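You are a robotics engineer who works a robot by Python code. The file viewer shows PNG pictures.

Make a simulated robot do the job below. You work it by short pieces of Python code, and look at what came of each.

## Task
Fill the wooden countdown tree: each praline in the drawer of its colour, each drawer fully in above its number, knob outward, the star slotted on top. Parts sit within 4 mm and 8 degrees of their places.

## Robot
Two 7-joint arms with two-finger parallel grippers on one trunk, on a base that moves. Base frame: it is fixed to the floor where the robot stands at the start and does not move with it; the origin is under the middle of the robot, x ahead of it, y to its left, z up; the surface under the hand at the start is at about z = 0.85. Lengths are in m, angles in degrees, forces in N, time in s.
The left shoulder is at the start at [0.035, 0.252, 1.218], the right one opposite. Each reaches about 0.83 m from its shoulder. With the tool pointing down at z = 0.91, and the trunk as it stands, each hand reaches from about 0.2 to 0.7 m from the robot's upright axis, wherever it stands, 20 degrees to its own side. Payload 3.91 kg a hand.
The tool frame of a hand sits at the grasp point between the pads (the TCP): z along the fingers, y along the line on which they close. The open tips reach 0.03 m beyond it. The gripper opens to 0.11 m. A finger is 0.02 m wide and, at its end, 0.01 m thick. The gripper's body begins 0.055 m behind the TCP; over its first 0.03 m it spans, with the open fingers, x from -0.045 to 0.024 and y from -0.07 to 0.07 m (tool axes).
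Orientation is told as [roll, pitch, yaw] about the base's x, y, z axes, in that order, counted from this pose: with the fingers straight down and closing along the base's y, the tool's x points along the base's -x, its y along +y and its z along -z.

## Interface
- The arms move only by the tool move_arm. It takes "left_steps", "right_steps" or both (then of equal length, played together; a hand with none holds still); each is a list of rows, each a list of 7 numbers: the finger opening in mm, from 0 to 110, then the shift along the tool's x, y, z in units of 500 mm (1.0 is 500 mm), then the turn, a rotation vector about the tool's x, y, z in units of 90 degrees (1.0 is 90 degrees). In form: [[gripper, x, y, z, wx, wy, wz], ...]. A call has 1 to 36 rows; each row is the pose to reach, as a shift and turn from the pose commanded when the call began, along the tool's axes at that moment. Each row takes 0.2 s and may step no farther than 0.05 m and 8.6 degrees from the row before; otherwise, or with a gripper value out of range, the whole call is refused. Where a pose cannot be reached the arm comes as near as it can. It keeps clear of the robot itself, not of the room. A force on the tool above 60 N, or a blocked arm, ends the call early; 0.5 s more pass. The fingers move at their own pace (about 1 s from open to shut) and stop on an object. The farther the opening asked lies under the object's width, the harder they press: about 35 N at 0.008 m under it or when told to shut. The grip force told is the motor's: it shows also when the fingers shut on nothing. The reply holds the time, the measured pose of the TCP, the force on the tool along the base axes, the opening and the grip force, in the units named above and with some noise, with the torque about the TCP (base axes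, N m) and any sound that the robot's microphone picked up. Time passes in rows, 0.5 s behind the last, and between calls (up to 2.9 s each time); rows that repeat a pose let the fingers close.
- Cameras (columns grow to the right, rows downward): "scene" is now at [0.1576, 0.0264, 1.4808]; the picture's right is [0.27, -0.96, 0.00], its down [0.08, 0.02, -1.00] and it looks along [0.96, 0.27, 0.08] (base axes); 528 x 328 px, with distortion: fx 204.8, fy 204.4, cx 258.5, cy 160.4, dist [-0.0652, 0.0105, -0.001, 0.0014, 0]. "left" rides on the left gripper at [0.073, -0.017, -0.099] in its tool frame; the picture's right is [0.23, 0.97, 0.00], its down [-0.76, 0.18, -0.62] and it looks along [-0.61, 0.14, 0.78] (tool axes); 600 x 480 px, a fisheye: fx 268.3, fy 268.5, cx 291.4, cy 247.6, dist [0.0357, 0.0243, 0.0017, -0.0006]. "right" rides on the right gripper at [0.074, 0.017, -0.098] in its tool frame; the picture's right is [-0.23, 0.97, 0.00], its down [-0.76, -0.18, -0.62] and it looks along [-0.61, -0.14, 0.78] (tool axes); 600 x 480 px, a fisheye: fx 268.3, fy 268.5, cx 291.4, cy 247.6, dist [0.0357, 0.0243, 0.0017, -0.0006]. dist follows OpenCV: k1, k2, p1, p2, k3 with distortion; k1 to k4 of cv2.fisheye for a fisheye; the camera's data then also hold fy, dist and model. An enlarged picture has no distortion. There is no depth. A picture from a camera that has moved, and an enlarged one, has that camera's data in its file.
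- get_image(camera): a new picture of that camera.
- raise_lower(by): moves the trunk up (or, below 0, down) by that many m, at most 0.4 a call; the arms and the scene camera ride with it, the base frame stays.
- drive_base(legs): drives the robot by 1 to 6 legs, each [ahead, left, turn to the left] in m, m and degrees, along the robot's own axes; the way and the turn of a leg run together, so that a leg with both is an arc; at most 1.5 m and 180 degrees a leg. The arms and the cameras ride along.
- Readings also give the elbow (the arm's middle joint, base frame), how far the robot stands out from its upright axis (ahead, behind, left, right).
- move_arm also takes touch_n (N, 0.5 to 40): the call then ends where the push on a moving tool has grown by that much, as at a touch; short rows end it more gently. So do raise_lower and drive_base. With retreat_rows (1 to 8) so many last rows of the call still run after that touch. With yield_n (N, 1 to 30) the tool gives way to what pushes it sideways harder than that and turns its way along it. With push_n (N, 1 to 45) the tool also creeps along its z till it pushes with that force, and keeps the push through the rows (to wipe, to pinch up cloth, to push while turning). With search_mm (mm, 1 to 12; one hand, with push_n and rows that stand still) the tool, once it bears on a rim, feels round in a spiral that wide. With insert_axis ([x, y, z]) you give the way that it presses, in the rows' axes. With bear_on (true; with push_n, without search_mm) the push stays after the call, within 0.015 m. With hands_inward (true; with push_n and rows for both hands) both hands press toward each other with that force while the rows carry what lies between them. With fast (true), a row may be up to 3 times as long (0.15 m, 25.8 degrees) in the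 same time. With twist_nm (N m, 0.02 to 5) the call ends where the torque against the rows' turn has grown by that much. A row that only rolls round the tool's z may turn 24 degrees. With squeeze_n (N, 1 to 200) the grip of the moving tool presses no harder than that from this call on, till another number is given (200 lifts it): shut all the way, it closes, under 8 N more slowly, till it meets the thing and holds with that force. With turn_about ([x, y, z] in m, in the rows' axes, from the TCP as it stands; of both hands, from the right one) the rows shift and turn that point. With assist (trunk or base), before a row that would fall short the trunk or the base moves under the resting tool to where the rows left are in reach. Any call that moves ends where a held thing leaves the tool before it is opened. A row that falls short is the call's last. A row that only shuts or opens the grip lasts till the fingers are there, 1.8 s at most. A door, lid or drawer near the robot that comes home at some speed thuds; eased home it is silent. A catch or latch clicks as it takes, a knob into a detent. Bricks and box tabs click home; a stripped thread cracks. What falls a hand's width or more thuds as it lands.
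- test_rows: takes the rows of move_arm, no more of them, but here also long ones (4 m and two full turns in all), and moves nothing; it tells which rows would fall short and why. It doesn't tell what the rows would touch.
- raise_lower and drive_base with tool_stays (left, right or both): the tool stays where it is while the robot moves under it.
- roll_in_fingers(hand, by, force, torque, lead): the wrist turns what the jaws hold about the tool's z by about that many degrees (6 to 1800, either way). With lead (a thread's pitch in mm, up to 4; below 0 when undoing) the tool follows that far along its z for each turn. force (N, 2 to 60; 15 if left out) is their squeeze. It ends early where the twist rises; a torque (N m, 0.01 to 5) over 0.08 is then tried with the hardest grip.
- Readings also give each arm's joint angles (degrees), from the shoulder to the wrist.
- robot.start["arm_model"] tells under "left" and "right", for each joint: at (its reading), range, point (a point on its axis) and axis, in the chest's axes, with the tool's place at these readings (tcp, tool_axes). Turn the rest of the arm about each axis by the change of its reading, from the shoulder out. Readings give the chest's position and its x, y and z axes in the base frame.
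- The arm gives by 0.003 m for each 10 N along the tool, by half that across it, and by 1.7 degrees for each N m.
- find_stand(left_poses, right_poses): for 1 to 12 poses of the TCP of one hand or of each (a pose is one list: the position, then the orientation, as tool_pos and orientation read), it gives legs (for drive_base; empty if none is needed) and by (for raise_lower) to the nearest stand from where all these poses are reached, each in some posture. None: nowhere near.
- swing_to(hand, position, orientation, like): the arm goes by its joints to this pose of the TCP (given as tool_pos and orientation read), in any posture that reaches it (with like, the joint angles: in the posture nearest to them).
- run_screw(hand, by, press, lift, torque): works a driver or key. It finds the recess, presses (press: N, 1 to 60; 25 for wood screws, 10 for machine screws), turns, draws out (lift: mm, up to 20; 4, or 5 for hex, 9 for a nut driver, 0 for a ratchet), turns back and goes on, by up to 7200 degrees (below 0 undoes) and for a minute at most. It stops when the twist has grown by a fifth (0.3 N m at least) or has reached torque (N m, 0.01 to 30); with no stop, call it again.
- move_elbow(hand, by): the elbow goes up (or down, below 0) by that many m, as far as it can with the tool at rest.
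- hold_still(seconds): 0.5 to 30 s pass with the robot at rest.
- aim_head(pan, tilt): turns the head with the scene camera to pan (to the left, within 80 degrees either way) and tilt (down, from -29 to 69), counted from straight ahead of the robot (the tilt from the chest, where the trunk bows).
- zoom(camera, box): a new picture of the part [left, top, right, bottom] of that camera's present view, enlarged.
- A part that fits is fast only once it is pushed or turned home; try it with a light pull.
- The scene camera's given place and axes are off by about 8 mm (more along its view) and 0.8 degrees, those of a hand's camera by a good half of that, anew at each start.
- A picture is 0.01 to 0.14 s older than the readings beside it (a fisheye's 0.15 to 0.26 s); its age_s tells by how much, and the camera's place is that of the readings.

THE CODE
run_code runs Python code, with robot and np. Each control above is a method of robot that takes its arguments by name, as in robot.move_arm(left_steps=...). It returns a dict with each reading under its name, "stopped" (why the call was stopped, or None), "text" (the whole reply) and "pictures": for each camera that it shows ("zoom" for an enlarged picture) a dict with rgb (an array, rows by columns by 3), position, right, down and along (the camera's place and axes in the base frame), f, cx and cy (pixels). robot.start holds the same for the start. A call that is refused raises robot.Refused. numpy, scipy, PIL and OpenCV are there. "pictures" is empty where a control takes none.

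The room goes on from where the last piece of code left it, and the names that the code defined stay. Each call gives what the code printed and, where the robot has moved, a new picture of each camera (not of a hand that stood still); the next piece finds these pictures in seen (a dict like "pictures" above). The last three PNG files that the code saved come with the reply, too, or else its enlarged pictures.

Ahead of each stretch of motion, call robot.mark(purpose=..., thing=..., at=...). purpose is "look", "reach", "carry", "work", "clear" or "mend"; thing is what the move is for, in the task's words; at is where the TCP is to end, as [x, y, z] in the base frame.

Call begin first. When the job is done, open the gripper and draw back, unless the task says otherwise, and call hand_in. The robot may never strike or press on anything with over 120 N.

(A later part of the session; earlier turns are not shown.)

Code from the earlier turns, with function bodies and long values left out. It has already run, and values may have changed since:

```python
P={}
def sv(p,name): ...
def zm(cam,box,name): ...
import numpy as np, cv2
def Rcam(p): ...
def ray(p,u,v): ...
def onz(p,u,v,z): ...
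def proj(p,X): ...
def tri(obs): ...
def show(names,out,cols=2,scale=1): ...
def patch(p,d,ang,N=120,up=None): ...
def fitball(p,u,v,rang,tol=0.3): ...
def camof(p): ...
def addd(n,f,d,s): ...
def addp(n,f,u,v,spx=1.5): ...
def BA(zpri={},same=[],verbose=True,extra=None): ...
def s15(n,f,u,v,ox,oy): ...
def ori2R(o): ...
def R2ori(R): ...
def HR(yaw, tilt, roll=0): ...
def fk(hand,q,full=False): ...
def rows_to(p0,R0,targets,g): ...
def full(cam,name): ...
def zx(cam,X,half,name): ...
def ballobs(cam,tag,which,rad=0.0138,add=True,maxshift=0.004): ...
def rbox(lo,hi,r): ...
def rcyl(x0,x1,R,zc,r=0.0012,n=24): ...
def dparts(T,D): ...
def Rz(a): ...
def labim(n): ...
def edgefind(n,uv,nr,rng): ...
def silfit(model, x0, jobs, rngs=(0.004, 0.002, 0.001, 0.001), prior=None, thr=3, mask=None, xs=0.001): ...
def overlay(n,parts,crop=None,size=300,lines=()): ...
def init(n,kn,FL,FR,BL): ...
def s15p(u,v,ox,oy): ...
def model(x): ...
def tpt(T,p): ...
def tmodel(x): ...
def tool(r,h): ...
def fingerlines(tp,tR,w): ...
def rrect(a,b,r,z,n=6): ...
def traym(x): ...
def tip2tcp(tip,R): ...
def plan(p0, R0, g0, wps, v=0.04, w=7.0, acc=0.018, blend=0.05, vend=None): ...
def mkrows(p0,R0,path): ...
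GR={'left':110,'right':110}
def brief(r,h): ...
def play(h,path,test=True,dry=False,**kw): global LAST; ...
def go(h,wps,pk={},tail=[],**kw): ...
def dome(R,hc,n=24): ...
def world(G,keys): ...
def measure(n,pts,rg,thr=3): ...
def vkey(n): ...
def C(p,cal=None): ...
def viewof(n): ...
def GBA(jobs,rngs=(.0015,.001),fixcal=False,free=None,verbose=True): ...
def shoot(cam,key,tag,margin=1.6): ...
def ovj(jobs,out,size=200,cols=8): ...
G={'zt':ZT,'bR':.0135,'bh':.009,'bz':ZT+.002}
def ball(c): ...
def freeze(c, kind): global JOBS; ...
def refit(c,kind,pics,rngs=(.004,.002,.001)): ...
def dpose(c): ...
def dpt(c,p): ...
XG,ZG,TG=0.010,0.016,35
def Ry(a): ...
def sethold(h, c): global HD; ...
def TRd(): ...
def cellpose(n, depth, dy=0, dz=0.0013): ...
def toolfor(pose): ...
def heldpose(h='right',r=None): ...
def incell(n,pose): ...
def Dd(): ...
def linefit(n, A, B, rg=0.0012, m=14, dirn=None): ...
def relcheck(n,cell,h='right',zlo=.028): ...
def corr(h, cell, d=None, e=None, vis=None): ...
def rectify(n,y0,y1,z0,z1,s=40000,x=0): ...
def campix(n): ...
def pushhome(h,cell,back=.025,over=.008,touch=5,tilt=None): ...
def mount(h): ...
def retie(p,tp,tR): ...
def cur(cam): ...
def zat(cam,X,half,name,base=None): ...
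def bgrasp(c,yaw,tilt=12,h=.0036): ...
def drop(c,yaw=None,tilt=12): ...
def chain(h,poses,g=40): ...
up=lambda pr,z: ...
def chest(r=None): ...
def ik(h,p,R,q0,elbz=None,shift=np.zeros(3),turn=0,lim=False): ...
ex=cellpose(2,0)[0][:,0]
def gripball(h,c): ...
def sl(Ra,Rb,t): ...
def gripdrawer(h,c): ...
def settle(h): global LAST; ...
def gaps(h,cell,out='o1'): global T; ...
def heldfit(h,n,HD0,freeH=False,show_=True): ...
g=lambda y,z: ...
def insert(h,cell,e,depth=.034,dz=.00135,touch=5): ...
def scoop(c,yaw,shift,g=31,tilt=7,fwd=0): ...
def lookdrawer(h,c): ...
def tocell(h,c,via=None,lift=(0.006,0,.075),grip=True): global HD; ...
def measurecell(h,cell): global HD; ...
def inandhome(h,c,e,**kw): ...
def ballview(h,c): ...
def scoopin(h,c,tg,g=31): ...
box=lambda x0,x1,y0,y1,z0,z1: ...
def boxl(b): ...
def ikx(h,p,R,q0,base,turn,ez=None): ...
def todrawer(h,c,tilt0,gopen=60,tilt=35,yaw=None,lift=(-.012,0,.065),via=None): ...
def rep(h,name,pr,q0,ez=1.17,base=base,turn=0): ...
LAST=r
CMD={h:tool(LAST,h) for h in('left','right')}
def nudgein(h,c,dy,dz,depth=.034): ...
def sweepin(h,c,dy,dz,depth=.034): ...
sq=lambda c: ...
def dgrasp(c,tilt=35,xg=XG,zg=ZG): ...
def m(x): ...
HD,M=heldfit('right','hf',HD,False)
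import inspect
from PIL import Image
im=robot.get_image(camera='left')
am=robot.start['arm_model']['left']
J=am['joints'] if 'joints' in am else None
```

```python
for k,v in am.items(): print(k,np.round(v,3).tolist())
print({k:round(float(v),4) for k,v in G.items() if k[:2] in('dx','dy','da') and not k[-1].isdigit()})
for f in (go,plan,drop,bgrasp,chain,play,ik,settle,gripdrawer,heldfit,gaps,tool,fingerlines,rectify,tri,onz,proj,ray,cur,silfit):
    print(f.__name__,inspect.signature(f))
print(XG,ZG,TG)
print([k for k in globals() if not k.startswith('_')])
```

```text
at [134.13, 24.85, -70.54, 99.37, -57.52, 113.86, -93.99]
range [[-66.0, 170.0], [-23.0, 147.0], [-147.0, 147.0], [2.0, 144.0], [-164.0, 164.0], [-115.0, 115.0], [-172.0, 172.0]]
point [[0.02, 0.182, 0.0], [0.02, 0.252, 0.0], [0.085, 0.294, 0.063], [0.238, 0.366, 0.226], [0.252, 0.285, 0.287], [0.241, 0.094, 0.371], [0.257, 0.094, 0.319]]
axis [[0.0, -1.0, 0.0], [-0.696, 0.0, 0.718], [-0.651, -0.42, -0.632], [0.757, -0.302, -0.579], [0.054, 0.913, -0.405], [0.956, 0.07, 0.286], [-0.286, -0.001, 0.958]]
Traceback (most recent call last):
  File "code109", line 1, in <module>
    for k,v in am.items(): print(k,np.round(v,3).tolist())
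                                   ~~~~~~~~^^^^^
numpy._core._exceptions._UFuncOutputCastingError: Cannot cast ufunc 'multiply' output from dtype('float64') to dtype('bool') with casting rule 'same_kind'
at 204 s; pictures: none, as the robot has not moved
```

```python
print(am['tcp'],am['tool_axes'])
print({k:round(float(v),4) for k,v in G.items() if k[:2] in('dx','dy','da') and not k[-1].isdigit()})
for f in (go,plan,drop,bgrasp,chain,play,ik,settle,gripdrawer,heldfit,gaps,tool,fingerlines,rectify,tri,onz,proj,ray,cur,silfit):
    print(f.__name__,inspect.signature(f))
print(XG,ZG,TG)
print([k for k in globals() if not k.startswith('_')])
```

```text
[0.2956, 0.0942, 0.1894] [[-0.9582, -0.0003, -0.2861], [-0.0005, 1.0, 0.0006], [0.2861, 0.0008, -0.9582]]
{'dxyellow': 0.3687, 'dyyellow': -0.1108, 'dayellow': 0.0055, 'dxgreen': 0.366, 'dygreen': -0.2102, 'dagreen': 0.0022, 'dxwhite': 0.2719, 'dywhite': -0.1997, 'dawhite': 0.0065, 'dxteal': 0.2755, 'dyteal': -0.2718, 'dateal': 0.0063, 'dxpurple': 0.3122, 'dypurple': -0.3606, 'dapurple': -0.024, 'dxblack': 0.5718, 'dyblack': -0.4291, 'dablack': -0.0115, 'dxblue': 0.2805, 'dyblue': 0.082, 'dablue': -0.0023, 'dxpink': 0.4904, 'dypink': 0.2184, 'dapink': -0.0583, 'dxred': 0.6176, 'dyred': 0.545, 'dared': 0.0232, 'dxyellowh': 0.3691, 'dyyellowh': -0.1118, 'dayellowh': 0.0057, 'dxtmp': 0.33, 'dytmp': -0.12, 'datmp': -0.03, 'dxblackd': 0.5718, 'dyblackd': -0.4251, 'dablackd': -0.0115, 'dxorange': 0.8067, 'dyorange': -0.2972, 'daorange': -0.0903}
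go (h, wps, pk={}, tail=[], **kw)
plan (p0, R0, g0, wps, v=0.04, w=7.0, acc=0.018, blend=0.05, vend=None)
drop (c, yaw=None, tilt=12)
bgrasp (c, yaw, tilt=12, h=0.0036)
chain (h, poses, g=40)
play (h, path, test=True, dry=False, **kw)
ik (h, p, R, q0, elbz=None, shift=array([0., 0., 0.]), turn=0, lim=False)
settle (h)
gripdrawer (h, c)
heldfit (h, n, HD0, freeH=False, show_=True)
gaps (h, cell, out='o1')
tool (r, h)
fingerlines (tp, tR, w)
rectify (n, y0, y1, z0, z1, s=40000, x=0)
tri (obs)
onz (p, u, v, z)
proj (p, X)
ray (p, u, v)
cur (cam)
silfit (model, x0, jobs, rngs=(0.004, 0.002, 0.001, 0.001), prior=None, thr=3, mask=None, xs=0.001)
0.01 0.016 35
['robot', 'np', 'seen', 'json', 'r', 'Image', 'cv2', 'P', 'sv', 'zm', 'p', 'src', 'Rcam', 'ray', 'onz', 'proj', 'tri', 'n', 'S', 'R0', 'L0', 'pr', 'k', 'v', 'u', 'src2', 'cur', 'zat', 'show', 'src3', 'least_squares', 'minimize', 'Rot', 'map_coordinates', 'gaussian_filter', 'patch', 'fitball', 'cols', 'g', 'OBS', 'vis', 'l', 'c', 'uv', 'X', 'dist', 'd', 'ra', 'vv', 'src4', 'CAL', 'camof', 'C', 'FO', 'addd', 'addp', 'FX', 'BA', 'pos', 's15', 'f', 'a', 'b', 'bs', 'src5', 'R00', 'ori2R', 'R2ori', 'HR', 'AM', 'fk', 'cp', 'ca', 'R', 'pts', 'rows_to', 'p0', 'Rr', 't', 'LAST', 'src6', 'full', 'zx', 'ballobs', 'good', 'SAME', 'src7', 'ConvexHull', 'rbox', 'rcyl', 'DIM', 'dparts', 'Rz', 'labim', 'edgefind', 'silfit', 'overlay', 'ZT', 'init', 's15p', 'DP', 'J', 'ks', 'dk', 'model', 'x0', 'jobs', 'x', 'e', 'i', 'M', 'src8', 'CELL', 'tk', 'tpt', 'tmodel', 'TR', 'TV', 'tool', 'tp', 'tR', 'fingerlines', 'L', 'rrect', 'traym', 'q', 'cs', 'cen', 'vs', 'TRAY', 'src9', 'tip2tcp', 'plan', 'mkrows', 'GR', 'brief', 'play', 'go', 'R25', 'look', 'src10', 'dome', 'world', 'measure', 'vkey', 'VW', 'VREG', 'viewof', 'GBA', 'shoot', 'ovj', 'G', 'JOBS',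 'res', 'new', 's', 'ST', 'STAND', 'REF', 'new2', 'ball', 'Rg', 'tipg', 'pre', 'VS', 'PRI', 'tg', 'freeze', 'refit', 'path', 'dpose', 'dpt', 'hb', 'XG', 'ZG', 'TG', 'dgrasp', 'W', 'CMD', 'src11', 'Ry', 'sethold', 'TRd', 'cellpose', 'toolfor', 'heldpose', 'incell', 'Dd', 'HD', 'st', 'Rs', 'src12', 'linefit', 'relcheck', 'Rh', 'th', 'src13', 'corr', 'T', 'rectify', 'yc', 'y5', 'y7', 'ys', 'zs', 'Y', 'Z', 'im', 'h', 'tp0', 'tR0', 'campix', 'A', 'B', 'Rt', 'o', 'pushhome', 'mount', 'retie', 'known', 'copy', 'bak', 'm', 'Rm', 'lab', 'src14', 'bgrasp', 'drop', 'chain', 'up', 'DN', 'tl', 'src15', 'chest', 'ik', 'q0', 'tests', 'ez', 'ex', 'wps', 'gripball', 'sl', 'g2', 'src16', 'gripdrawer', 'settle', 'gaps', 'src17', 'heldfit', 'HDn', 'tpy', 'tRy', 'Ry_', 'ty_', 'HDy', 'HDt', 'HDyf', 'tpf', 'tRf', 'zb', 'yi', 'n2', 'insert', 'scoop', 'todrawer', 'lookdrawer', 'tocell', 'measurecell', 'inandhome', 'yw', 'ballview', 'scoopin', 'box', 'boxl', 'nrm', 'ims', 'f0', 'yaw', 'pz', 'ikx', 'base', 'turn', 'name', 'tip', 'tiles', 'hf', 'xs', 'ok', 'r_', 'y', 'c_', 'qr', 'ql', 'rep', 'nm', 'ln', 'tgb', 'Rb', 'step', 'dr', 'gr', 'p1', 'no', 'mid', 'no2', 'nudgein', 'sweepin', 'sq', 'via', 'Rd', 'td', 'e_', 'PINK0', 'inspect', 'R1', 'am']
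at 204 s; pictures: none, as the robot has not moved
```

```python
full('scene','s30'); full('left','l30')
def tri2(obs):
    A=np.zeros((3,3));b=np.zeros(3);rs=[]
    for n,u,v in obs:
        o,d=ray(C(n),u,v); M=np.eye(3)-np.outer(d,d);A+=M;b+=M@o;rs.append((o,d))
    X=np.linalg.solve(A,b); return X.round(4),[round(float(np.linalg.norm(np.cross(X-o,d)))*1000,1) for o,d in rs]
print('TR',tri2([('s0',178.6,95),('s1',422,127),('s30',161,132)]))
z=tri2([('s0',178.6,95),('s1',422,127),('s30',161,132)])[0][2]
print('TL',onz(C('s0'),7,127,z),onz(C('s1'),269,91,z))
print('BL',onz(C('l30'),342,196,.85),'BR',onz(C('l30'),166,172,.85))
print('wall/table left edge',[onz(C('l30'),u/2,v/2,.85).round(3) for u,v in((1000,160),(925,350),(848,505))])
def worst(h,p,R):
    cp,ca=chest(); s=1 if h=='left' else -1
    S=cp+ca@[.02,.252*s,0]; W=p-.19*R[:,2]; d=W-S; L=np.linalg.norm(d); a=(.334**2-.308**2+L*L)/(2*L); rr=np.sqrt(max(.334**2-a*a,0)); d/=L
    return S[1]+d[1]*a+s*rr*np.sqrt(1-d[1]**2),L
print(worst('left',*tool(LAST,'left')),worst('right',*tool(LAST,'right')))
print(CMD['left'],GR)
```

```text
TR (array([ 0.6752, -0.0013,  1.1528]), [5.4, 19.3, 18.8])
TL [0.6462 0.3616 1.1528] [0.6345 0.3701 1.1528]
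BL [0.5755 0.4176 0.85  ] BR [ 0.5994 -0.0065  0.85  ]
wall/table left edge [array([0.188, 0.682, 0.85 ]), array([0.433, 0.701, 0.85 ]), array([0.685, 0.719, 0.85 ])]
(np.float64(0.5337053056394775), np.float64(0.46037269587897567)) (np.float64(-0.3708677806201913), np.float64(0.4140043001214046))
(array([0.3928, 0.2519, 1.3213]), array([[-1.,  0.,  0.],
       [ 0.,  1.,  0.],
       [ 0.,  0., -1.]])) {'left': 110, 'right': 25.0}
at 204 s; pictures: none, as the robot has not moved
```

```python
def big(n,box,s=3):
    im=P[n]['rgb'][box[1]:box[3],box[0]:box[2]]; return cv2.resize(im,None,fx=s,fy=s,interpolation=cv2.INTER_CUBIC)
show([big('s0',(0,80,200,240)),big('s1',(230,70,430,230)),big('s30',(0,110,200,300))],'v1',cols=3)
```

```text
at 204 s; pictures: v1.png
```

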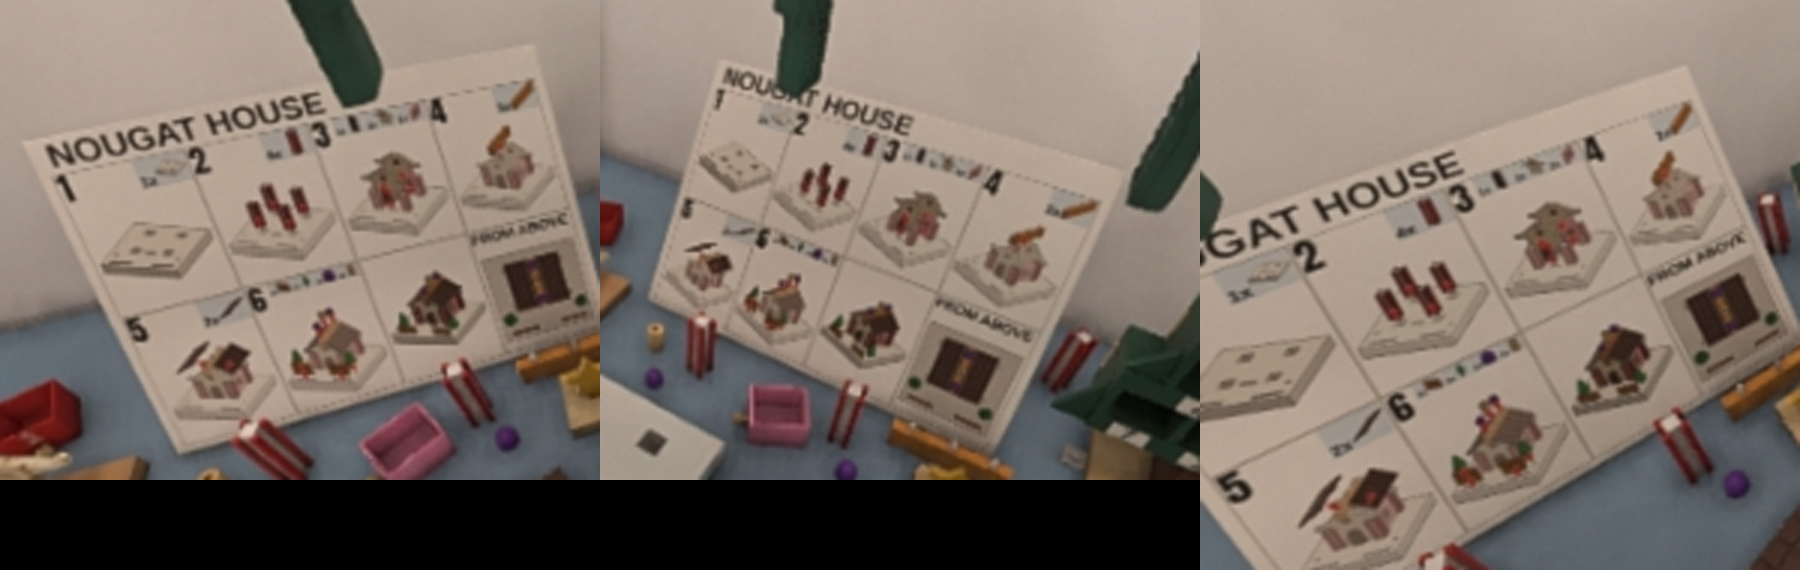

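```python
X,rs=tri2([('s0',533/3,80+44/3),('s1',230+524/3,70+170/3),('s30',487/3,110+65/3)]); print(X,rs)
z=X[2]
print('TL',onz(C('s0'),22/3,80+141/3,z),onz(C('s1'),230+120/3,70+59/3,z))
Rr_=HR(23.2,0); gR=(tip2tcp(dpt('red',[.03,0,.018]),Rr_),Rr_); print(gR[0])
wl=[(np.array([.60,.36,1.25]),HR(8,0),85,.1),(np.array([.64,.556,1.19]),Rr_,72,.1),(gR[0]+[0,0,.06],Rr_,66)]
path=plan(*CMD['left'],110,wl,v=.042,acc=.015,vend=.004)
for p,R,g in path: print(p.round(3),np.round(worst('left',p,R),3))
play('left',path,dry=True)
for sp in [(.49,.218,-40),(.49,.218,-20),(.47,.215,0),(.30,.07,0),(.30,.07,-20)]:
    G['dxtmp'],G['dytmp'],G['datmp']=sp[0],sp[1],sp[2]/1000
    R=HR(sp[2],0); pl=(tip2tcp(dpt('tmp',[.03,0,.018]),R),R)
    print(sp); rep('left','set',pl,LAST['left_joint angles'],ez=1.2,base=LAST['robot x, y, heading'][:2])
    rep('right','grasp',dgrasp('tmp',35),LAST['right_joint angles'],ez=1.17,base=LAST['robot x, y, heading'][:2])
```

```text
[0.7408 0.0048 1.1179] [0.6, 1.9, 1.3]
TL [0.7181 0.4188 1.1179] [0.7168 0.4183 1.1179]
[0.6452 0.5568 0.8981]
[0.403 0.257 1.318] [0.537 0.463]
[0.425 0.269 1.31 ] [0.542 0.47 ]
[0.459 0.286 1.299] [0.547 0.485]
[0.493 0.304 1.287] [0.549 0.502]
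[0.527 0.323 1.275] [0.548 0.521]
[0.558 0.345 1.263] [0.548 0.54 ]
[0.584 0.373 1.25 ] [0.551 0.555]
[0.604 0.406 1.237] [0.558 0.567]
[0.617 0.443 1.225] [0.568 0.576]
[0.625 0.48  1.212] [0.58  0.582]
[0.632 0.514 1.192] [0.591 0.588]
[0.637 0.54  1.161] [0.6   0.591]
[0.641 0.553 1.123] [0.607 0.59 ]
[0.642 0.556 1.083] [0.612 0.587]
[0.643 0.557 1.043] [0.614 0.585]
[0.644 0.557 1.004] [0.613 0.586]
[0.645 0.557 0.977] [0.611 0.588]
[0.645 0.557 0.962] [0.609 0.59 ]
[0.645 0.557 0.958] [0.608 0.59 ]
19 every row is in reach
(0.49, 0.218, -40)
l set          [ 106.   15. -111.   89.  -90.   69. -146.] elb [0.41 0.47 1.2 ] err 0.0
r grasp        [ 101.  -14. -114.   79. -116.   92.  -41.] elb [0.39 0.01 1.17] err 0.0
(0.49, 0.218, -20)
l set          [ 106.   16. -111.   88.  -90.   69. -127.] elb [0.4  0.47 1.2 ] err 0.0
r grasp        [ 101.   -7. -114.   90. -126.   87.  -53.] elb [ 0.4  -0.02  1.17] err 0.0
(0.47, 0.215, 0)
l set          [ 106.   18. -111.   94.  -92.   69. -104.] elb [0.4  0.49 1.2 ] err 0.0
r grasp        [ 102.   -1. -115.  102. -135.   81.  -64.] elb [ 0.41 -0.06  1.17] err 0.0
(0.3, 0.07, 0)
l set          [ 106.   -6. -112.  104.  -96.   69.  -69.] elb [0.4  0.35 1.2 ] err 0.0
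r grasp        [ 103.    3. -132.  141. -145.   99.  -30.] elb [ 0.41 -0.09  1.17] err 1.03
(0.3, 0.07, -20)
l set          [ 106.   -8. -112.  102.  -96.   69.  -89.] elb [0.4  0.34 1.2 ] err 0.0
r grasp        [ 103.    0. -128.  138. -131.  103.  -14.] elb [ 0.41 -0.07  1.17] err 0.0
at 204 s; pictures: scene
```

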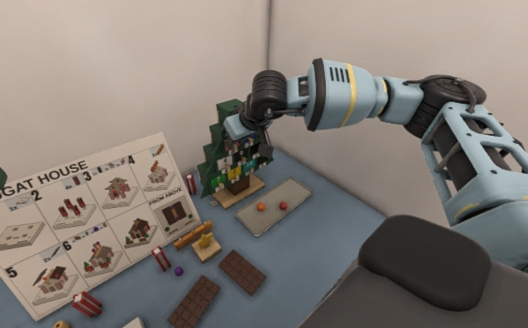

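```python
def tst(h,poses):
    t=chain(h,poses); return 'ok' if 'every row is in reach' in t else t[:260].replace('\n',' | ')
for sp in [(.49,.218,-40),(.485,.218,-30),(.48,.218,-20),(.47,.215,-10),(.47,.205,0),(.31,.07,-20),(.31,.07,-35)]:
    G['dxtmp'],G['dytmp'],G['datmp']=sp[0],sp[1],sp[2]/1000
    R=HR(sp[2],0); pl=(tip2tcp(dpt('tmp',[.03,0,.018]),R),R)
    bg=bgrasp('red',-10)
    print(sp,'\n  L',tst('left',[up(pl,.15),pl]),'\n  R',tst('right',[(CMD['right'][0]-ex*.08,CMD['right'][1]),bg,up(bg,.1),up(drop('tmp'),.05),drop('tmp'),dgrasp('tmp',35),up(dgrasp('tmp',35),.1)]))
```

```text
(0.49, 0.218, -40) 
  L ok 
  R ok
(0.485, 0.218, -30) 
  L ok 
  R ok
(0.48, 0.218, -20) 
  L ok 
  R ok
(0.47, 0.215, -10) 
  L ok 
  R ok
(0.47, 0.205, 0) 
  L ok 
  R ok
(0.31, 0.07, -20) 
  L ok 
  R right hand would fall short: row 7 (row 7: joint 4 at its end (1 is at the shoulder); short by 0.026 m and 0.0 degrees; no clear posture reaches the last pose from here; it does with the base -0.1 m ahead and 0.0 to the left; it does with the tool turned by [-
(0.31, 0.07, -35) 
  L ok 
  R ok
at 204 s; pictures: scene
```

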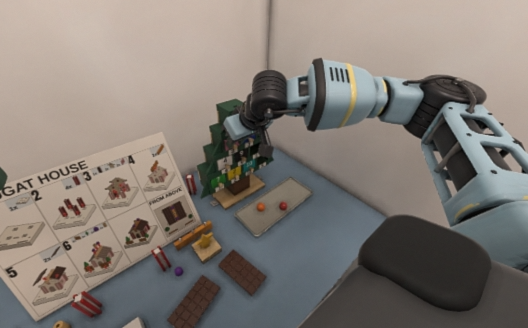

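```python
h='right'; p0,R0=CMD[h]; bg=bgrasp('red',-10,12,.004)
robot.mark(purpose="reach", thing="red praline", at=list(bg[0]))
wps=[(p0-ex*.08,R0,30,.04),(bg[0]+[-.008,0,.07],bg[1],35,.05),(bg[0],bg[1],35)]
r=go(h,wps,pk=dict(v=.04,acc=.014,vend=.002))
ballview(h,'red')
```

```text
right t 207.3 pos [0.489, -0.2514, 0.8869] ori [0.4, -11.9, -9.6] F [0.0, 0.1, 1.0] T [-0.01, -0.04, 0.03] w 0.0344 gf 0.0 
  q [108.0, 70.3, -115.9, 107.9, -108.2, 58.2, -126.4] elb [0.2156, -0.4009, 1.2013] out [0.483, 0.28, 0.436, 0.629] stopped None
   ["right joints allow a turn about the tool's z of: [300.0, -50.0]"]
   err mm [ 0.9 -0.1 -0.2] deg [0.4  0.03 0.48]
tip over floor [1.4319 0.0709 3.744 ]
at 207 s; pictures: scene, right, o1.png
```

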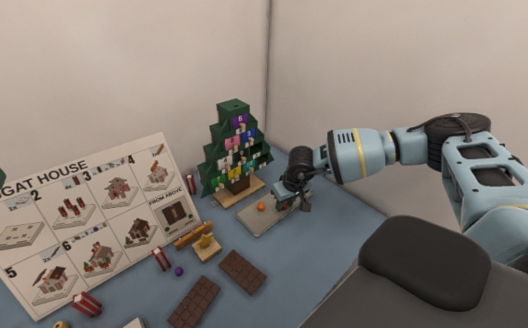

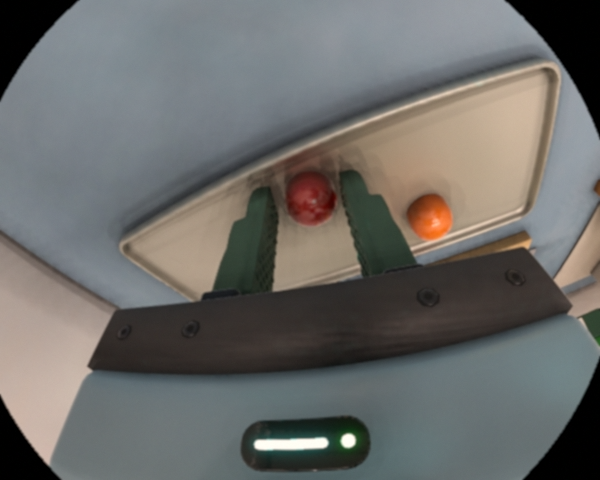

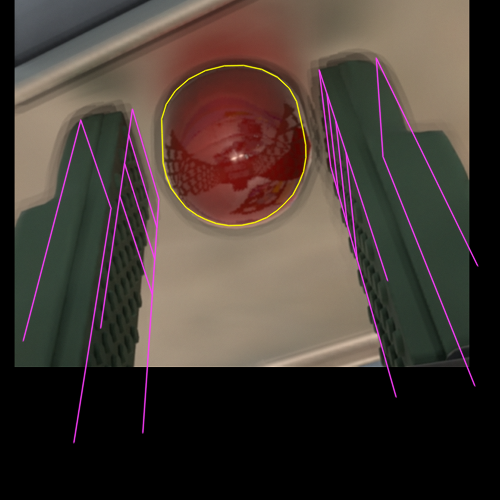

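```python
gripball('right','red')
p0,R0=CMD['right']; wt=np.array([.47,-.14,.98])
robot.mark(purpose="carry", thing="red praline", at=list(wt))
r=go('right',[(p0+[-.003,0,.06],R0,22,.04),(wt,HR(-12,12),22)],pk=dict(v=.04,acc=.015,vend=.005))
assert r['right_grip_width']>.0245
wl=[(np.array([.60,.36,1.25]),HR(8,0),85,.1),(np.array([.644,.556,1.19]),Rr_,72,.1),(gR[0]+[0,0,.065],Rr_,66)]
path=plan(*CMD['left'],110,wl,v=.042,acc=.015,vend=.004)
robot.mark(purpose="reach", thing="red drawer", at=list(gR[0]))
r=play('left',path)
settle('left'); lookdrawer('left','red')
```

```text
right t 208.3 pos [0.4891, -0.2514, 0.887] ori [0.4, -11.9, -9.6] F [-0.5, 0.7, -0.1] T [0.01, -0.04, 0.03] w 0.026 gf 9.6 
  q [108.0, 70.3, -115.9, 107.9, -108.2, 58.2, -126.4] elb [0.2156, -0.4009, 1.2013] out [0.483, 0.28, 0.436, 0.629] stopped None
   ["right joints allow a turn about the tool's z of: [300.0, -50.0]"]
   err mm [ 1.  -0.1 -0.1] deg [0.4  0.03 0.48]
right t 210.0 pos [0.4705, -0.14, 0.9803] ori [0.0, -11.8, -11.5] F [-0.2, -0.8, -0.3] T [-0.03, 0.01, 0.01] w 0.026 gf 9.2 
  q [113.9, 62.2, -108.1, 122.3, -105.2, 74.8, -105.9] elb [0.2569, -0.3752, 1.2292] out [0.465, 0.28, 0.437, 0.605] stopped None
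   ["right joints allow a turn about the tool's z of: [280.0, -70.0]"]
   err mm [0.5 0.  0.3] deg [0.04 0.2  0.5 ]
left t 214.5 pos [0.6478, 0.5578, 0.9628] ori [-0.1, 0.1, 22.9] F [-0.1, 0.4, 0.3] T [0.0, -0.04, 0.02] w 0.0659 gf 0.0 
  q [109.4, 41.0, -107.4, 56.9, -79.7, 77.4, -142.4] elb [0.3483, 0.6053, 1.2158] out [0.654, 0.28, 0.52, 0.606] stopped None
   ["left joints allow a turn about the tool's z of: [30.0, -320.0]"]
   err mm [ 2.6  1.  -0.3] deg [-0.13  0.05 -0.3 ]
settled left [0.6478, 0.5576, 0.9629] [-0.1, 0.1, 22.9] [0.2, -0.2, -0.6] err [ 2.6  0.8 -0.2]
at 215 s; pictures: scene, right, left, o1.png
```

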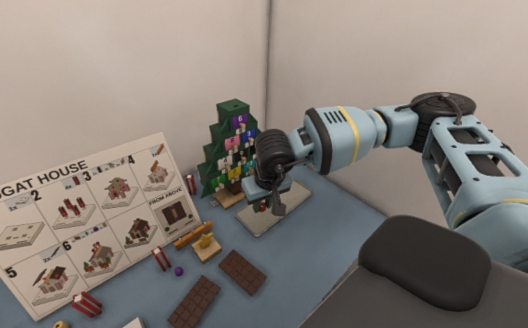

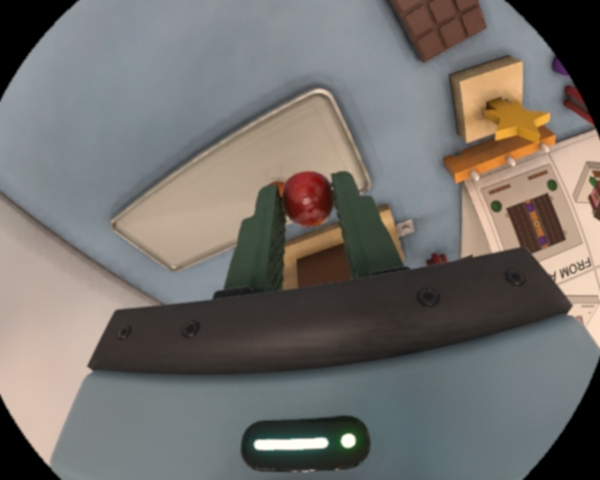

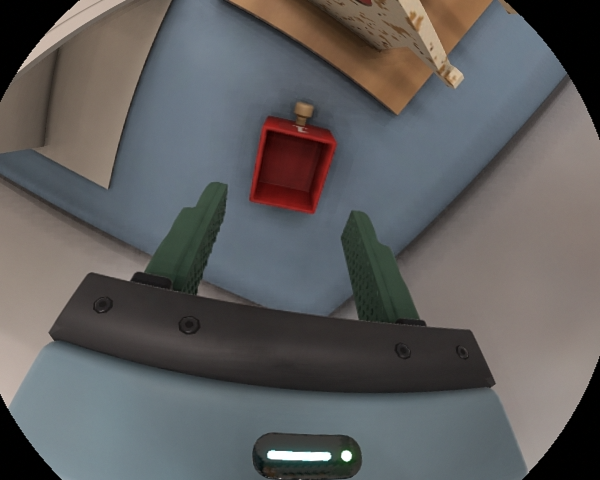

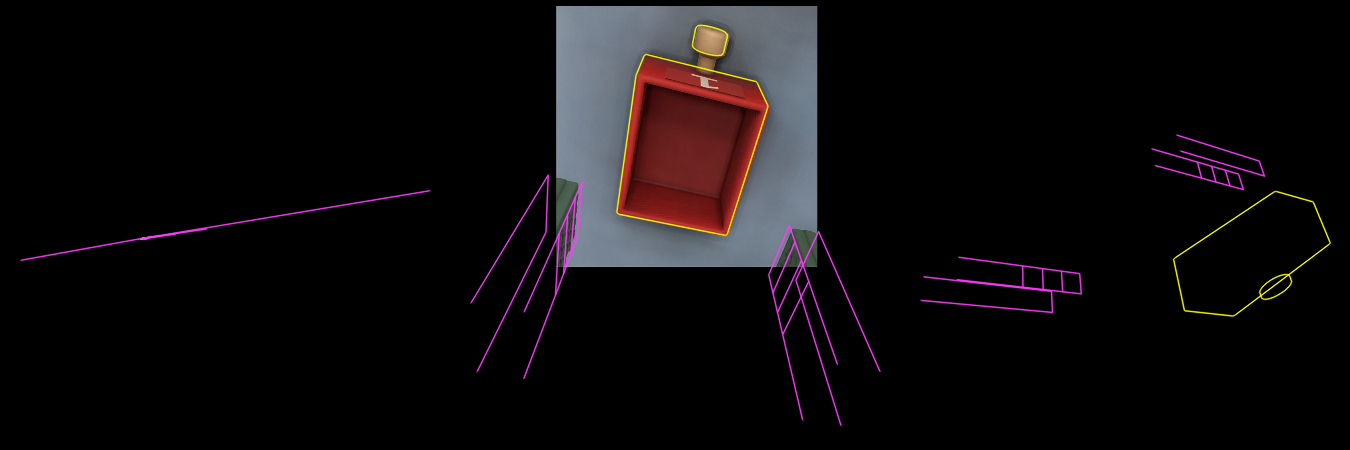

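```python
refit('red','d',['lt_dred'],rngs=(.002,.001,.001))
zx('right',[.50,.03,.89],70,'st_r1'); zx('scene',[.50,.03,.89],30,'st_s1'); zx('scene',[.66,-.178,1.187],28,'top_s1')
Rr_=HR(G['dared']*1000,0); gR=(tip2tcp(dpt('red',[.029,0,.016]),Rr_),Rr_)
off=tool(LAST,'left')[0]-CMD['left'][0]; print(off)
r=go('left',[(gR[0]-off*[1,1,0]*.8,Rr_,62)],pk=dict(v=.025,acc=.012,vend=.003))
tp,tR=tool(LAST,'left'); print('tip in drawer',dpose('red')[0].T@(tp+.03*tR[:,2]-dpose('red')[1])*1000)
n=shoot('left','d:red','lt',1.5); show([overlay(n,list(world(G,['d:red','k:red']).values()),1.1,500,lines=fingerlines(tp,tR,LAST['left_grip_width'])),'st_r1','st_s1','top_s1'],'o1',cols=2)
```

```text
red moved by [-0.3  0.5 -0.6] -> [0.6173 0.5455 0.0226] med 0.19
[ 0.0026  0.0008 -0.0002]
left t 216.4 pos [0.6442, 0.5548, 0.8957] ori [-0.1, 0.2, 22.5] F [0.4, 0.2, 0.7] T [-0.01, -0.02, -0.03] w 0.0626 gf 0.1 
  q [102.1, 38.8, -107.2, 53.2, -80.6, 71.3, -144.0] elb [0.3507, 0.594, 1.1789] out [0.651, 0.28, 0.509, 0.606] stopped None
   ["left joints allow a turn about the tool's z of: [20.0, -320.0]"]
   err mm [ 2.2 -1.2 -0.4] deg [-0.17  0.15 -0.05]
tip in drawer [28.327  -1.768  15.6493]
at 216 s; pictures: scene, left, o1.png
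```

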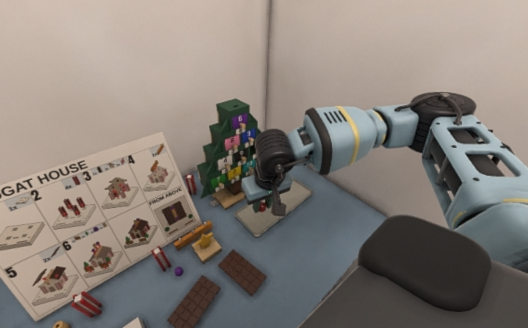

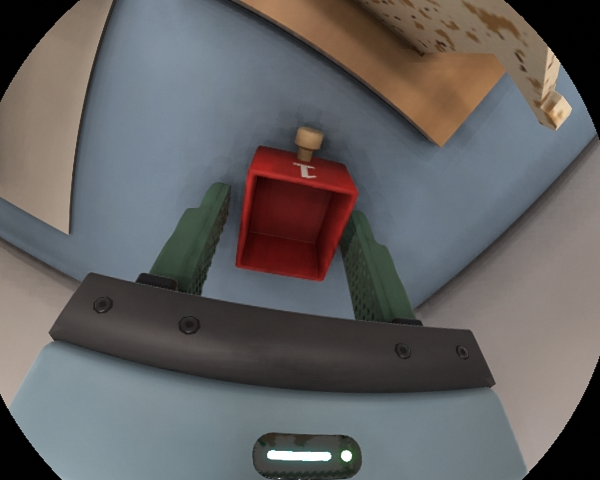

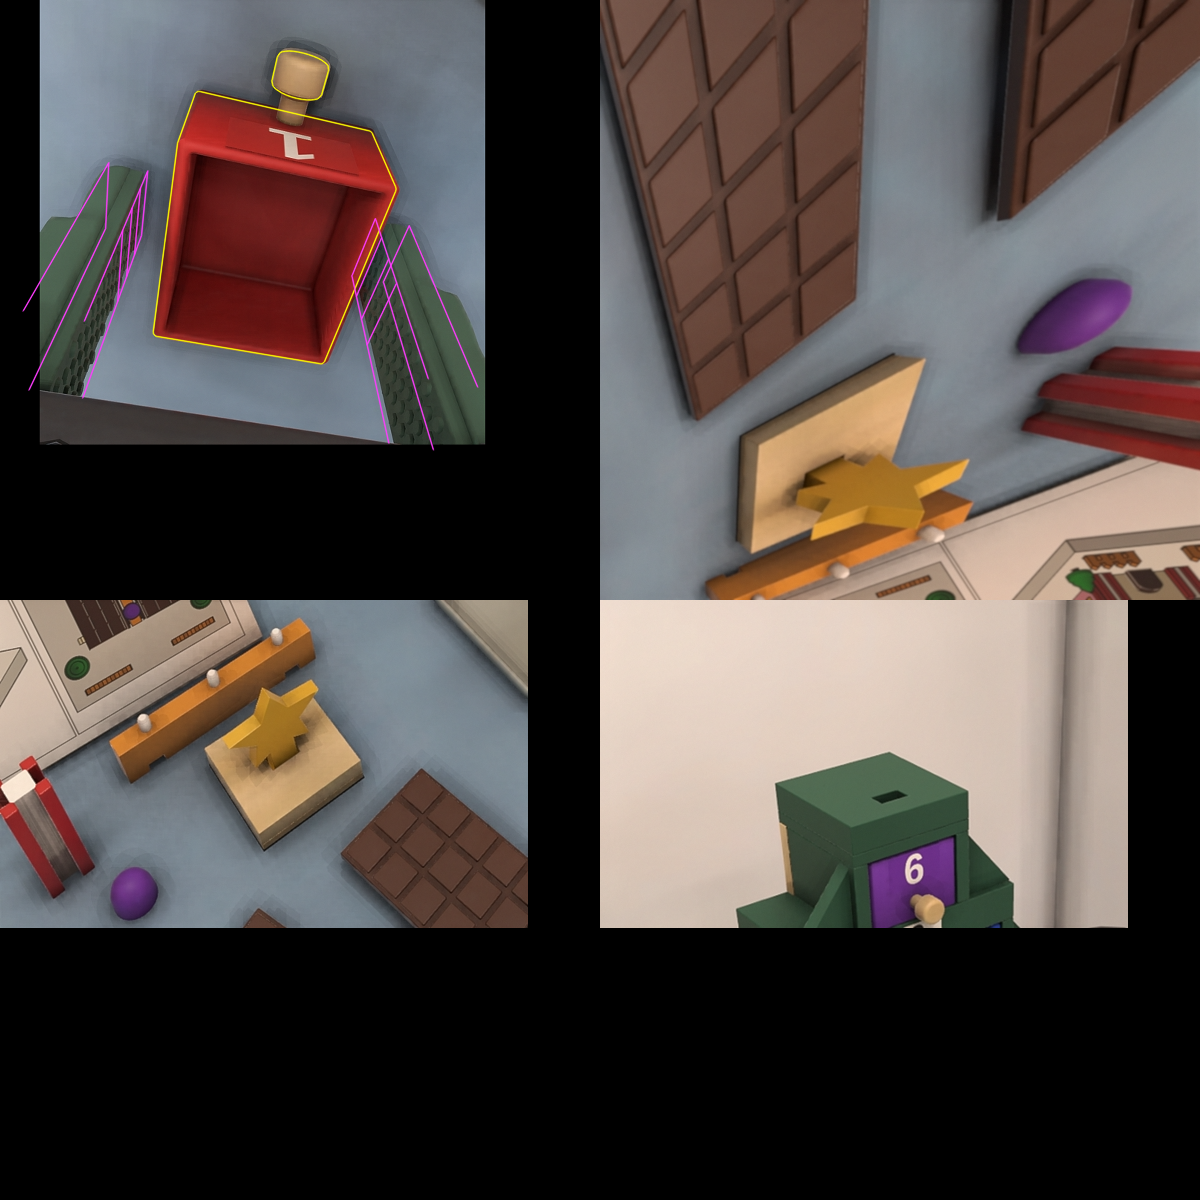

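```python
p0,R0=CMD['left']; p1=p0+dpose('red')[0]@[0,.0015,0]
r=play('left',[(p1,R0,56),(p1,R0,42)],squeeze_n=20)
assert .048<r['left_grip_width']<.0512 and r['left_grasp_force']>10
sethold('left','red'); freeze('red','d')
RED0=(G['dxred'],G['dyred'],G['dared'])
sp=(Rz(-15),np.array([.487,.226,G['zt']])); tl_,Rl_=toolfor(sp); print(tl_,R2ori(Rl_))
p0,R0=CMD['left']
wl=[(p0+[-.005,0,.175],R0,42,.08),(np.array([.585,.40,1.10]),HR(5,0),42,.08),(tl_+[.01,.005,.13],Rl_,42,.07),(tl_+[0,0,.006],Rl_,42)]
path=plan(p0,R0,42,wl,v=.04,acc=.014,vend=.003)
def posterd(X):
    X=np.atleast_2d(X); b=np.array([.5755,.4176,.85]); u=np.array([.0239,-.4241,0]); u/=np.linalg.norm(u); w=np.array([.718,.4188,1.118])-b; w-=u*(w@u); Lw=np.linalg.norm(w); w/=Lw
    a=np.clip((X-b)@u,0,.425); c=np.clip((X-b)@w,0,Lw); return np.linalg.norm(X-b-a[:,None]*u-c[:,None]*w,axis=1).min()
handpts=np.array([[x,y,z] for x in(-.045,.024) for y in(-.07,.07) for z in(-.055,-.085,-.15)]+[[x,y,.03] for x in(-.01,.01) for y in(-.04,.04)])
for p,R,g in path:
    D_=np.concatenate(dparts((R@HD[0],p+R@HD[1]),Dd())); print(p.round(3),np.round(worst('left',p,R),3),'poster',round(posterd(D_),3),round(posterd(handpts@R.T+p),3),'bottom',D_[:,2].min().round(3))
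play('left',path,dry=True)
```

```text
left t 217.7 pos [0.6445, 0.5562, 0.896] ori [-0.1, 0.1, 22.5] F [0.0, -0.1, 0.6] T [-0.05, 0.03, 0.0] w 0.0492 gf 20.8 
  q [102.1, 39.1, -107.2, 53.4, -80.6, 71.3, -144.1] elb [0.3514, 0.5944, 1.1786] out [0.651, 0.28, 0.51, 0.606] stopped None
   ["left joints allow a turn about the tool's z of: [20.0, -320.0]"]
   err mm [ 3.1 -1.2 -0.1] deg [-0.13  0.05 -0.05]
drawer in tool [0.0292 0.0006 0.046 ] off-square deg [ 0.0542 -0.1   ]
[0.5152 0.2184 0.896 ] [ -0.       0.1001 -15.    ]
[0.641 0.557 0.907] [0.604 0.594] poster 0.107 0.062 bottom 0.861
[0.64  0.557 0.932] [0.61  0.589] poster 0.104 0.062 bottom 0.886
[0.639 0.557 0.971] [0.616 0.584] poster 0.103 0.065 bottom 0.925
[0.638 0.556 1.01 ] [0.62  0.579] poster 0.102 0.072 bottom 0.964
[0.633 0.544 1.047] [0.622 0.572] poster 0.096 0.07 bottom 1.001
[0.623 0.517 1.073] [0.621 0.558] poster 0.08 0.049 bottom 1.027
[0.612 0.481 1.085] [0.618 0.542] poster 0.05 0.05 bottom 1.039
[0.599 0.444 1.09 ] [0.61  0.527] poster 0.042 0.063 bottom 1.044
[0.587 0.407 1.09 ] [0.6   0.514] poster 0.056 0.078 bottom 1.044
[0.575 0.37  1.084] [0.587 0.503] poster 0.066 0.089 bottom 1.038
[0.563 0.334 1.072] [0.572 0.494] poster 0.072 0.093 bottom 1.026
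[0.551 0.299 1.058] [0.554 0.488] poster 0.076 0.096 bottom 1.012
[0.539 0.265 1.041] [0.533 0.485] poster 0.079 0.098 bottom 0.995
[0.529 0.238 1.015] [0.515 0.484] poster 0.076 0.095 bottom 0.969
[0.522 0.224 0.98 ] [0.504 0.485] poster 0.066 0.084 bottom 0.934
[0.519 0.22  0.944] [0.5   0.487] poster 0.052 0.071 bottom 0.898
[0.517 0.219 0.919] [0.498 0.491] poster 0.043 0.061 bottom 0.873
[0.515 0.219 0.905] [0.497 0.493] poster 0.038 0.055 bottom 0.859
[0.515 0.218 0.902] [0.496 0.494] poster 0.038 0.054 bottom 0.856
19 every row is in reach
at 218 s; pictures: scene, left
```

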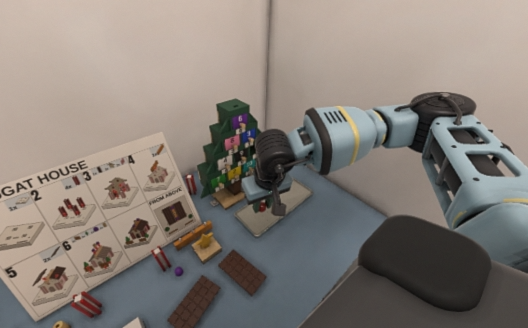

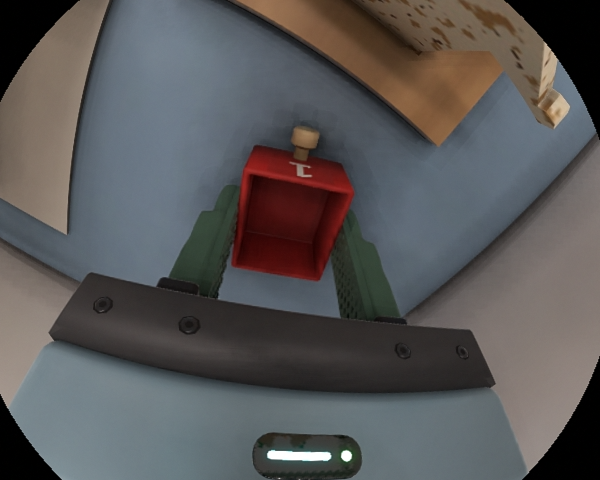

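```python
wl[0]=(p0+[.006,-.003,.175],R0,42,.08); wl[1]=(np.array([.59,.40,1.11]),HR(5,0),42,.08)
path=plan(p0,R0,42,wl,v=.04,acc=.014,vend=.003)
robot.mark(purpose="carry", thing="red drawer", at=list(tl_))
r=play('left',path)
Rh,th=heldpose('left'); print('drawer origin',th, 'bottom gap mm',(np.concatenate(dparts((Rh,th),Dd()))[:,2].min()-G['zt'])*1000)
p1,R1=CMD['left']
r=play('left',[(p1-[0,0,z_],R1,42) for z_ in (.003,.0055,.0075,.009)],touch_n=2.5)
Rh,th=heldpose('left'); print('drawer origin',th)
```

```text
left t 221.8 pos [0.5158, 0.2182, 0.9021] ori [0.2, 0.2, -14.8] F [0.0, 0.3, -0.7] T [-0.01, -0.01, -0.01] w 0.0491 gf 20.6 
  q [105.8, 18.0, -109.7, 90.1, -91.2, 70.1, -122.1] elb [0.405, 0.4842, 1.1956] out [0.524, 0.28, 0.4, 0.605] stopped None
   ["left joints allow a turn about the tool's z of: [50.0, -290.0]"]
   err mm [ 0.6 -0.2  0.1] deg [0.22 0.05 0.2 ]
drawer origin [0.4875 0.2258 0.8562] bottom gap mm 5.9714827416819105
left t 223.2 pos [0.5169, 0.219, 0.896] ori [0.2, 0.2, -14.8] F [0.5, -0.1, 0.2] T [-0.03, 0.02, 0.05] w 0.0491 gf 20.1 
  q [105.2, 17.7, -109.9, 89.5, -91.6, 69.7, -122.3] elb [0.4039, 0.487, 1.1955] out [0.524, 0.28, 0.399, 0.605] stopped stopped in row 4 (left hand): the force on the tool changed by as much as was asked; the commanded pose now lies on the row's line, as far along as the tool got
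   ["left joints allow a turn about the tool's z of: [50.0, -290.0]", "stopped in row 4 (left hand): the force on the tool changed by as much as was asked; the commanded pose now lies on the row's line, as far along as the tool got"]
   err mm [1.7 0.6 3. ] deg [0.22 0.05 0.2 ]
drawer origin [0.4886 0.2266 0.8501]
at 223 s; pictures: scene, left
```

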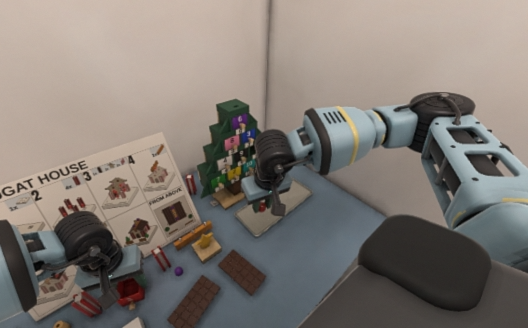

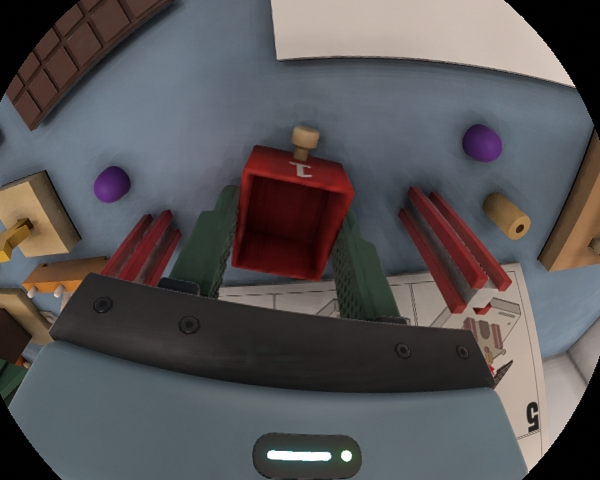

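```python
Rh,th=heldpose('left'); G['dxred'],G['dyred'],G['dared']=th[0],th[1],np.degrees(np.arctan2(Rh[1,0],Rh[0,0]))/1000; print(G['dxred'],G['dyred'],G['dared'])
p0,R0=CMD['left']; PARK=np.array([.40,.252,1.315])
robot.mark(purpose="clear", thing="red drawer", at=list(PARK))
path=[(p0,R0,62)]+plan(p0,R0,62,[(p0+[-.003,0,.13],R0,62,.07),(PARK,HR(0,0),62)],v=.045,acc=.016,vend=.008)
r=play('left',path)
ns=[shoot(cam,'d:red',cam[0]+'30',1.5) for cam in('scene','left')]
show([overlay(n,list(world(G,['d:red','k:red']).values()),1.4,450) for n in ns],'o1',cols=2)
```

```text
0.48858749362589954 0.22664656349323953 -0.014800349396225158
left t 226.6 pos [0.399, 0.2548, 1.3152] ori [-0.4, -0.2, -0.3] F [0.6, 0.5, -0.1] T [0.01, 0.01, -0.01] w 0.0619 gf 0.1 
  q [145.3, 27.5, -85.2, 99.4, -51.8, 104.5, -101.6] elb [0.3202, 0.5338, 1.4096] out [0.465, 0.28, 0.443, 0.605] stopped None
   ["left joints allow a turn about the tool's z of: [70.0, -290.0]"]
   err mm [-1.   2.8  0.2] deg [-0.4 -0.2 -0.3]
at 227 s; pictures: scene, left, o1.png
```

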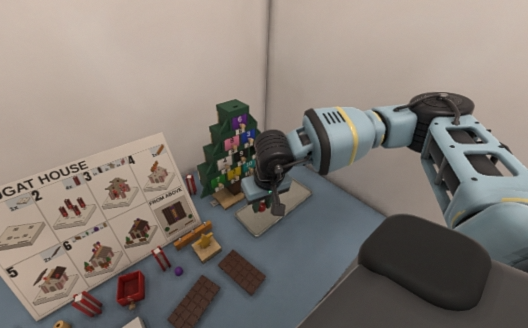

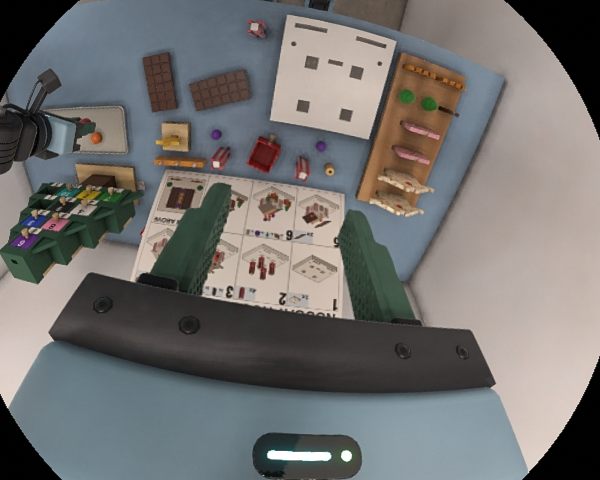

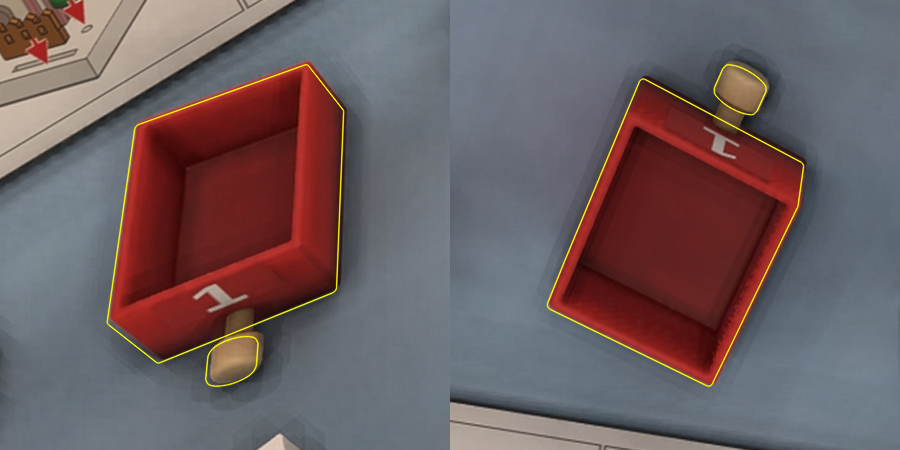

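```python
h='right'; c='red'; p0,R0=CMD[h]; tg,Rr=drop(c,None,tilt=12)
robot.mark(purpose="carry", thing="red praline", at=list(tg))
r=go(h,[(np.array([.475,.12,1.01]),Rr,22,.08),(tg+[-.004,-.004,.05],Rr,22,.035),(tg,Rr,22)],pk=dict(v=.04,acc=.014,vend=.002))
tp,tR=tool(LAST,h); print('tip in drawer frame',dpose(c)[0].T@(tp+.03*tR[:,2]-dpose(c)[1])*1000)
lookdrawer(h,c)
```

```text
right t 229.6 pos [0.5117, 0.2226, 0.9187] ori [0.0, -11.7, -14.7] F [0.4, -0.1, -0.1] T [0.01, 0.02, 0.0] w 0.026 gf 9.4 
  q [104.4, -1.3, -105.6, 81.3, -102.6, 76.1, -79.3] elb [0.4103, -0.057, 1.1883] out [0.506, 0.28, 0.442, 0.311] stopped None
   ["right joints allow a turn about the tool's z of: [280.0, -90.0]"]
   err mm [ 0.8  1.9 -0.3] deg [0.08 0.29 0.1 ]
tip in drawer frame [29.463   2.0025 39.2724]
at 230 s; pictures: scene, right, o1.png
```

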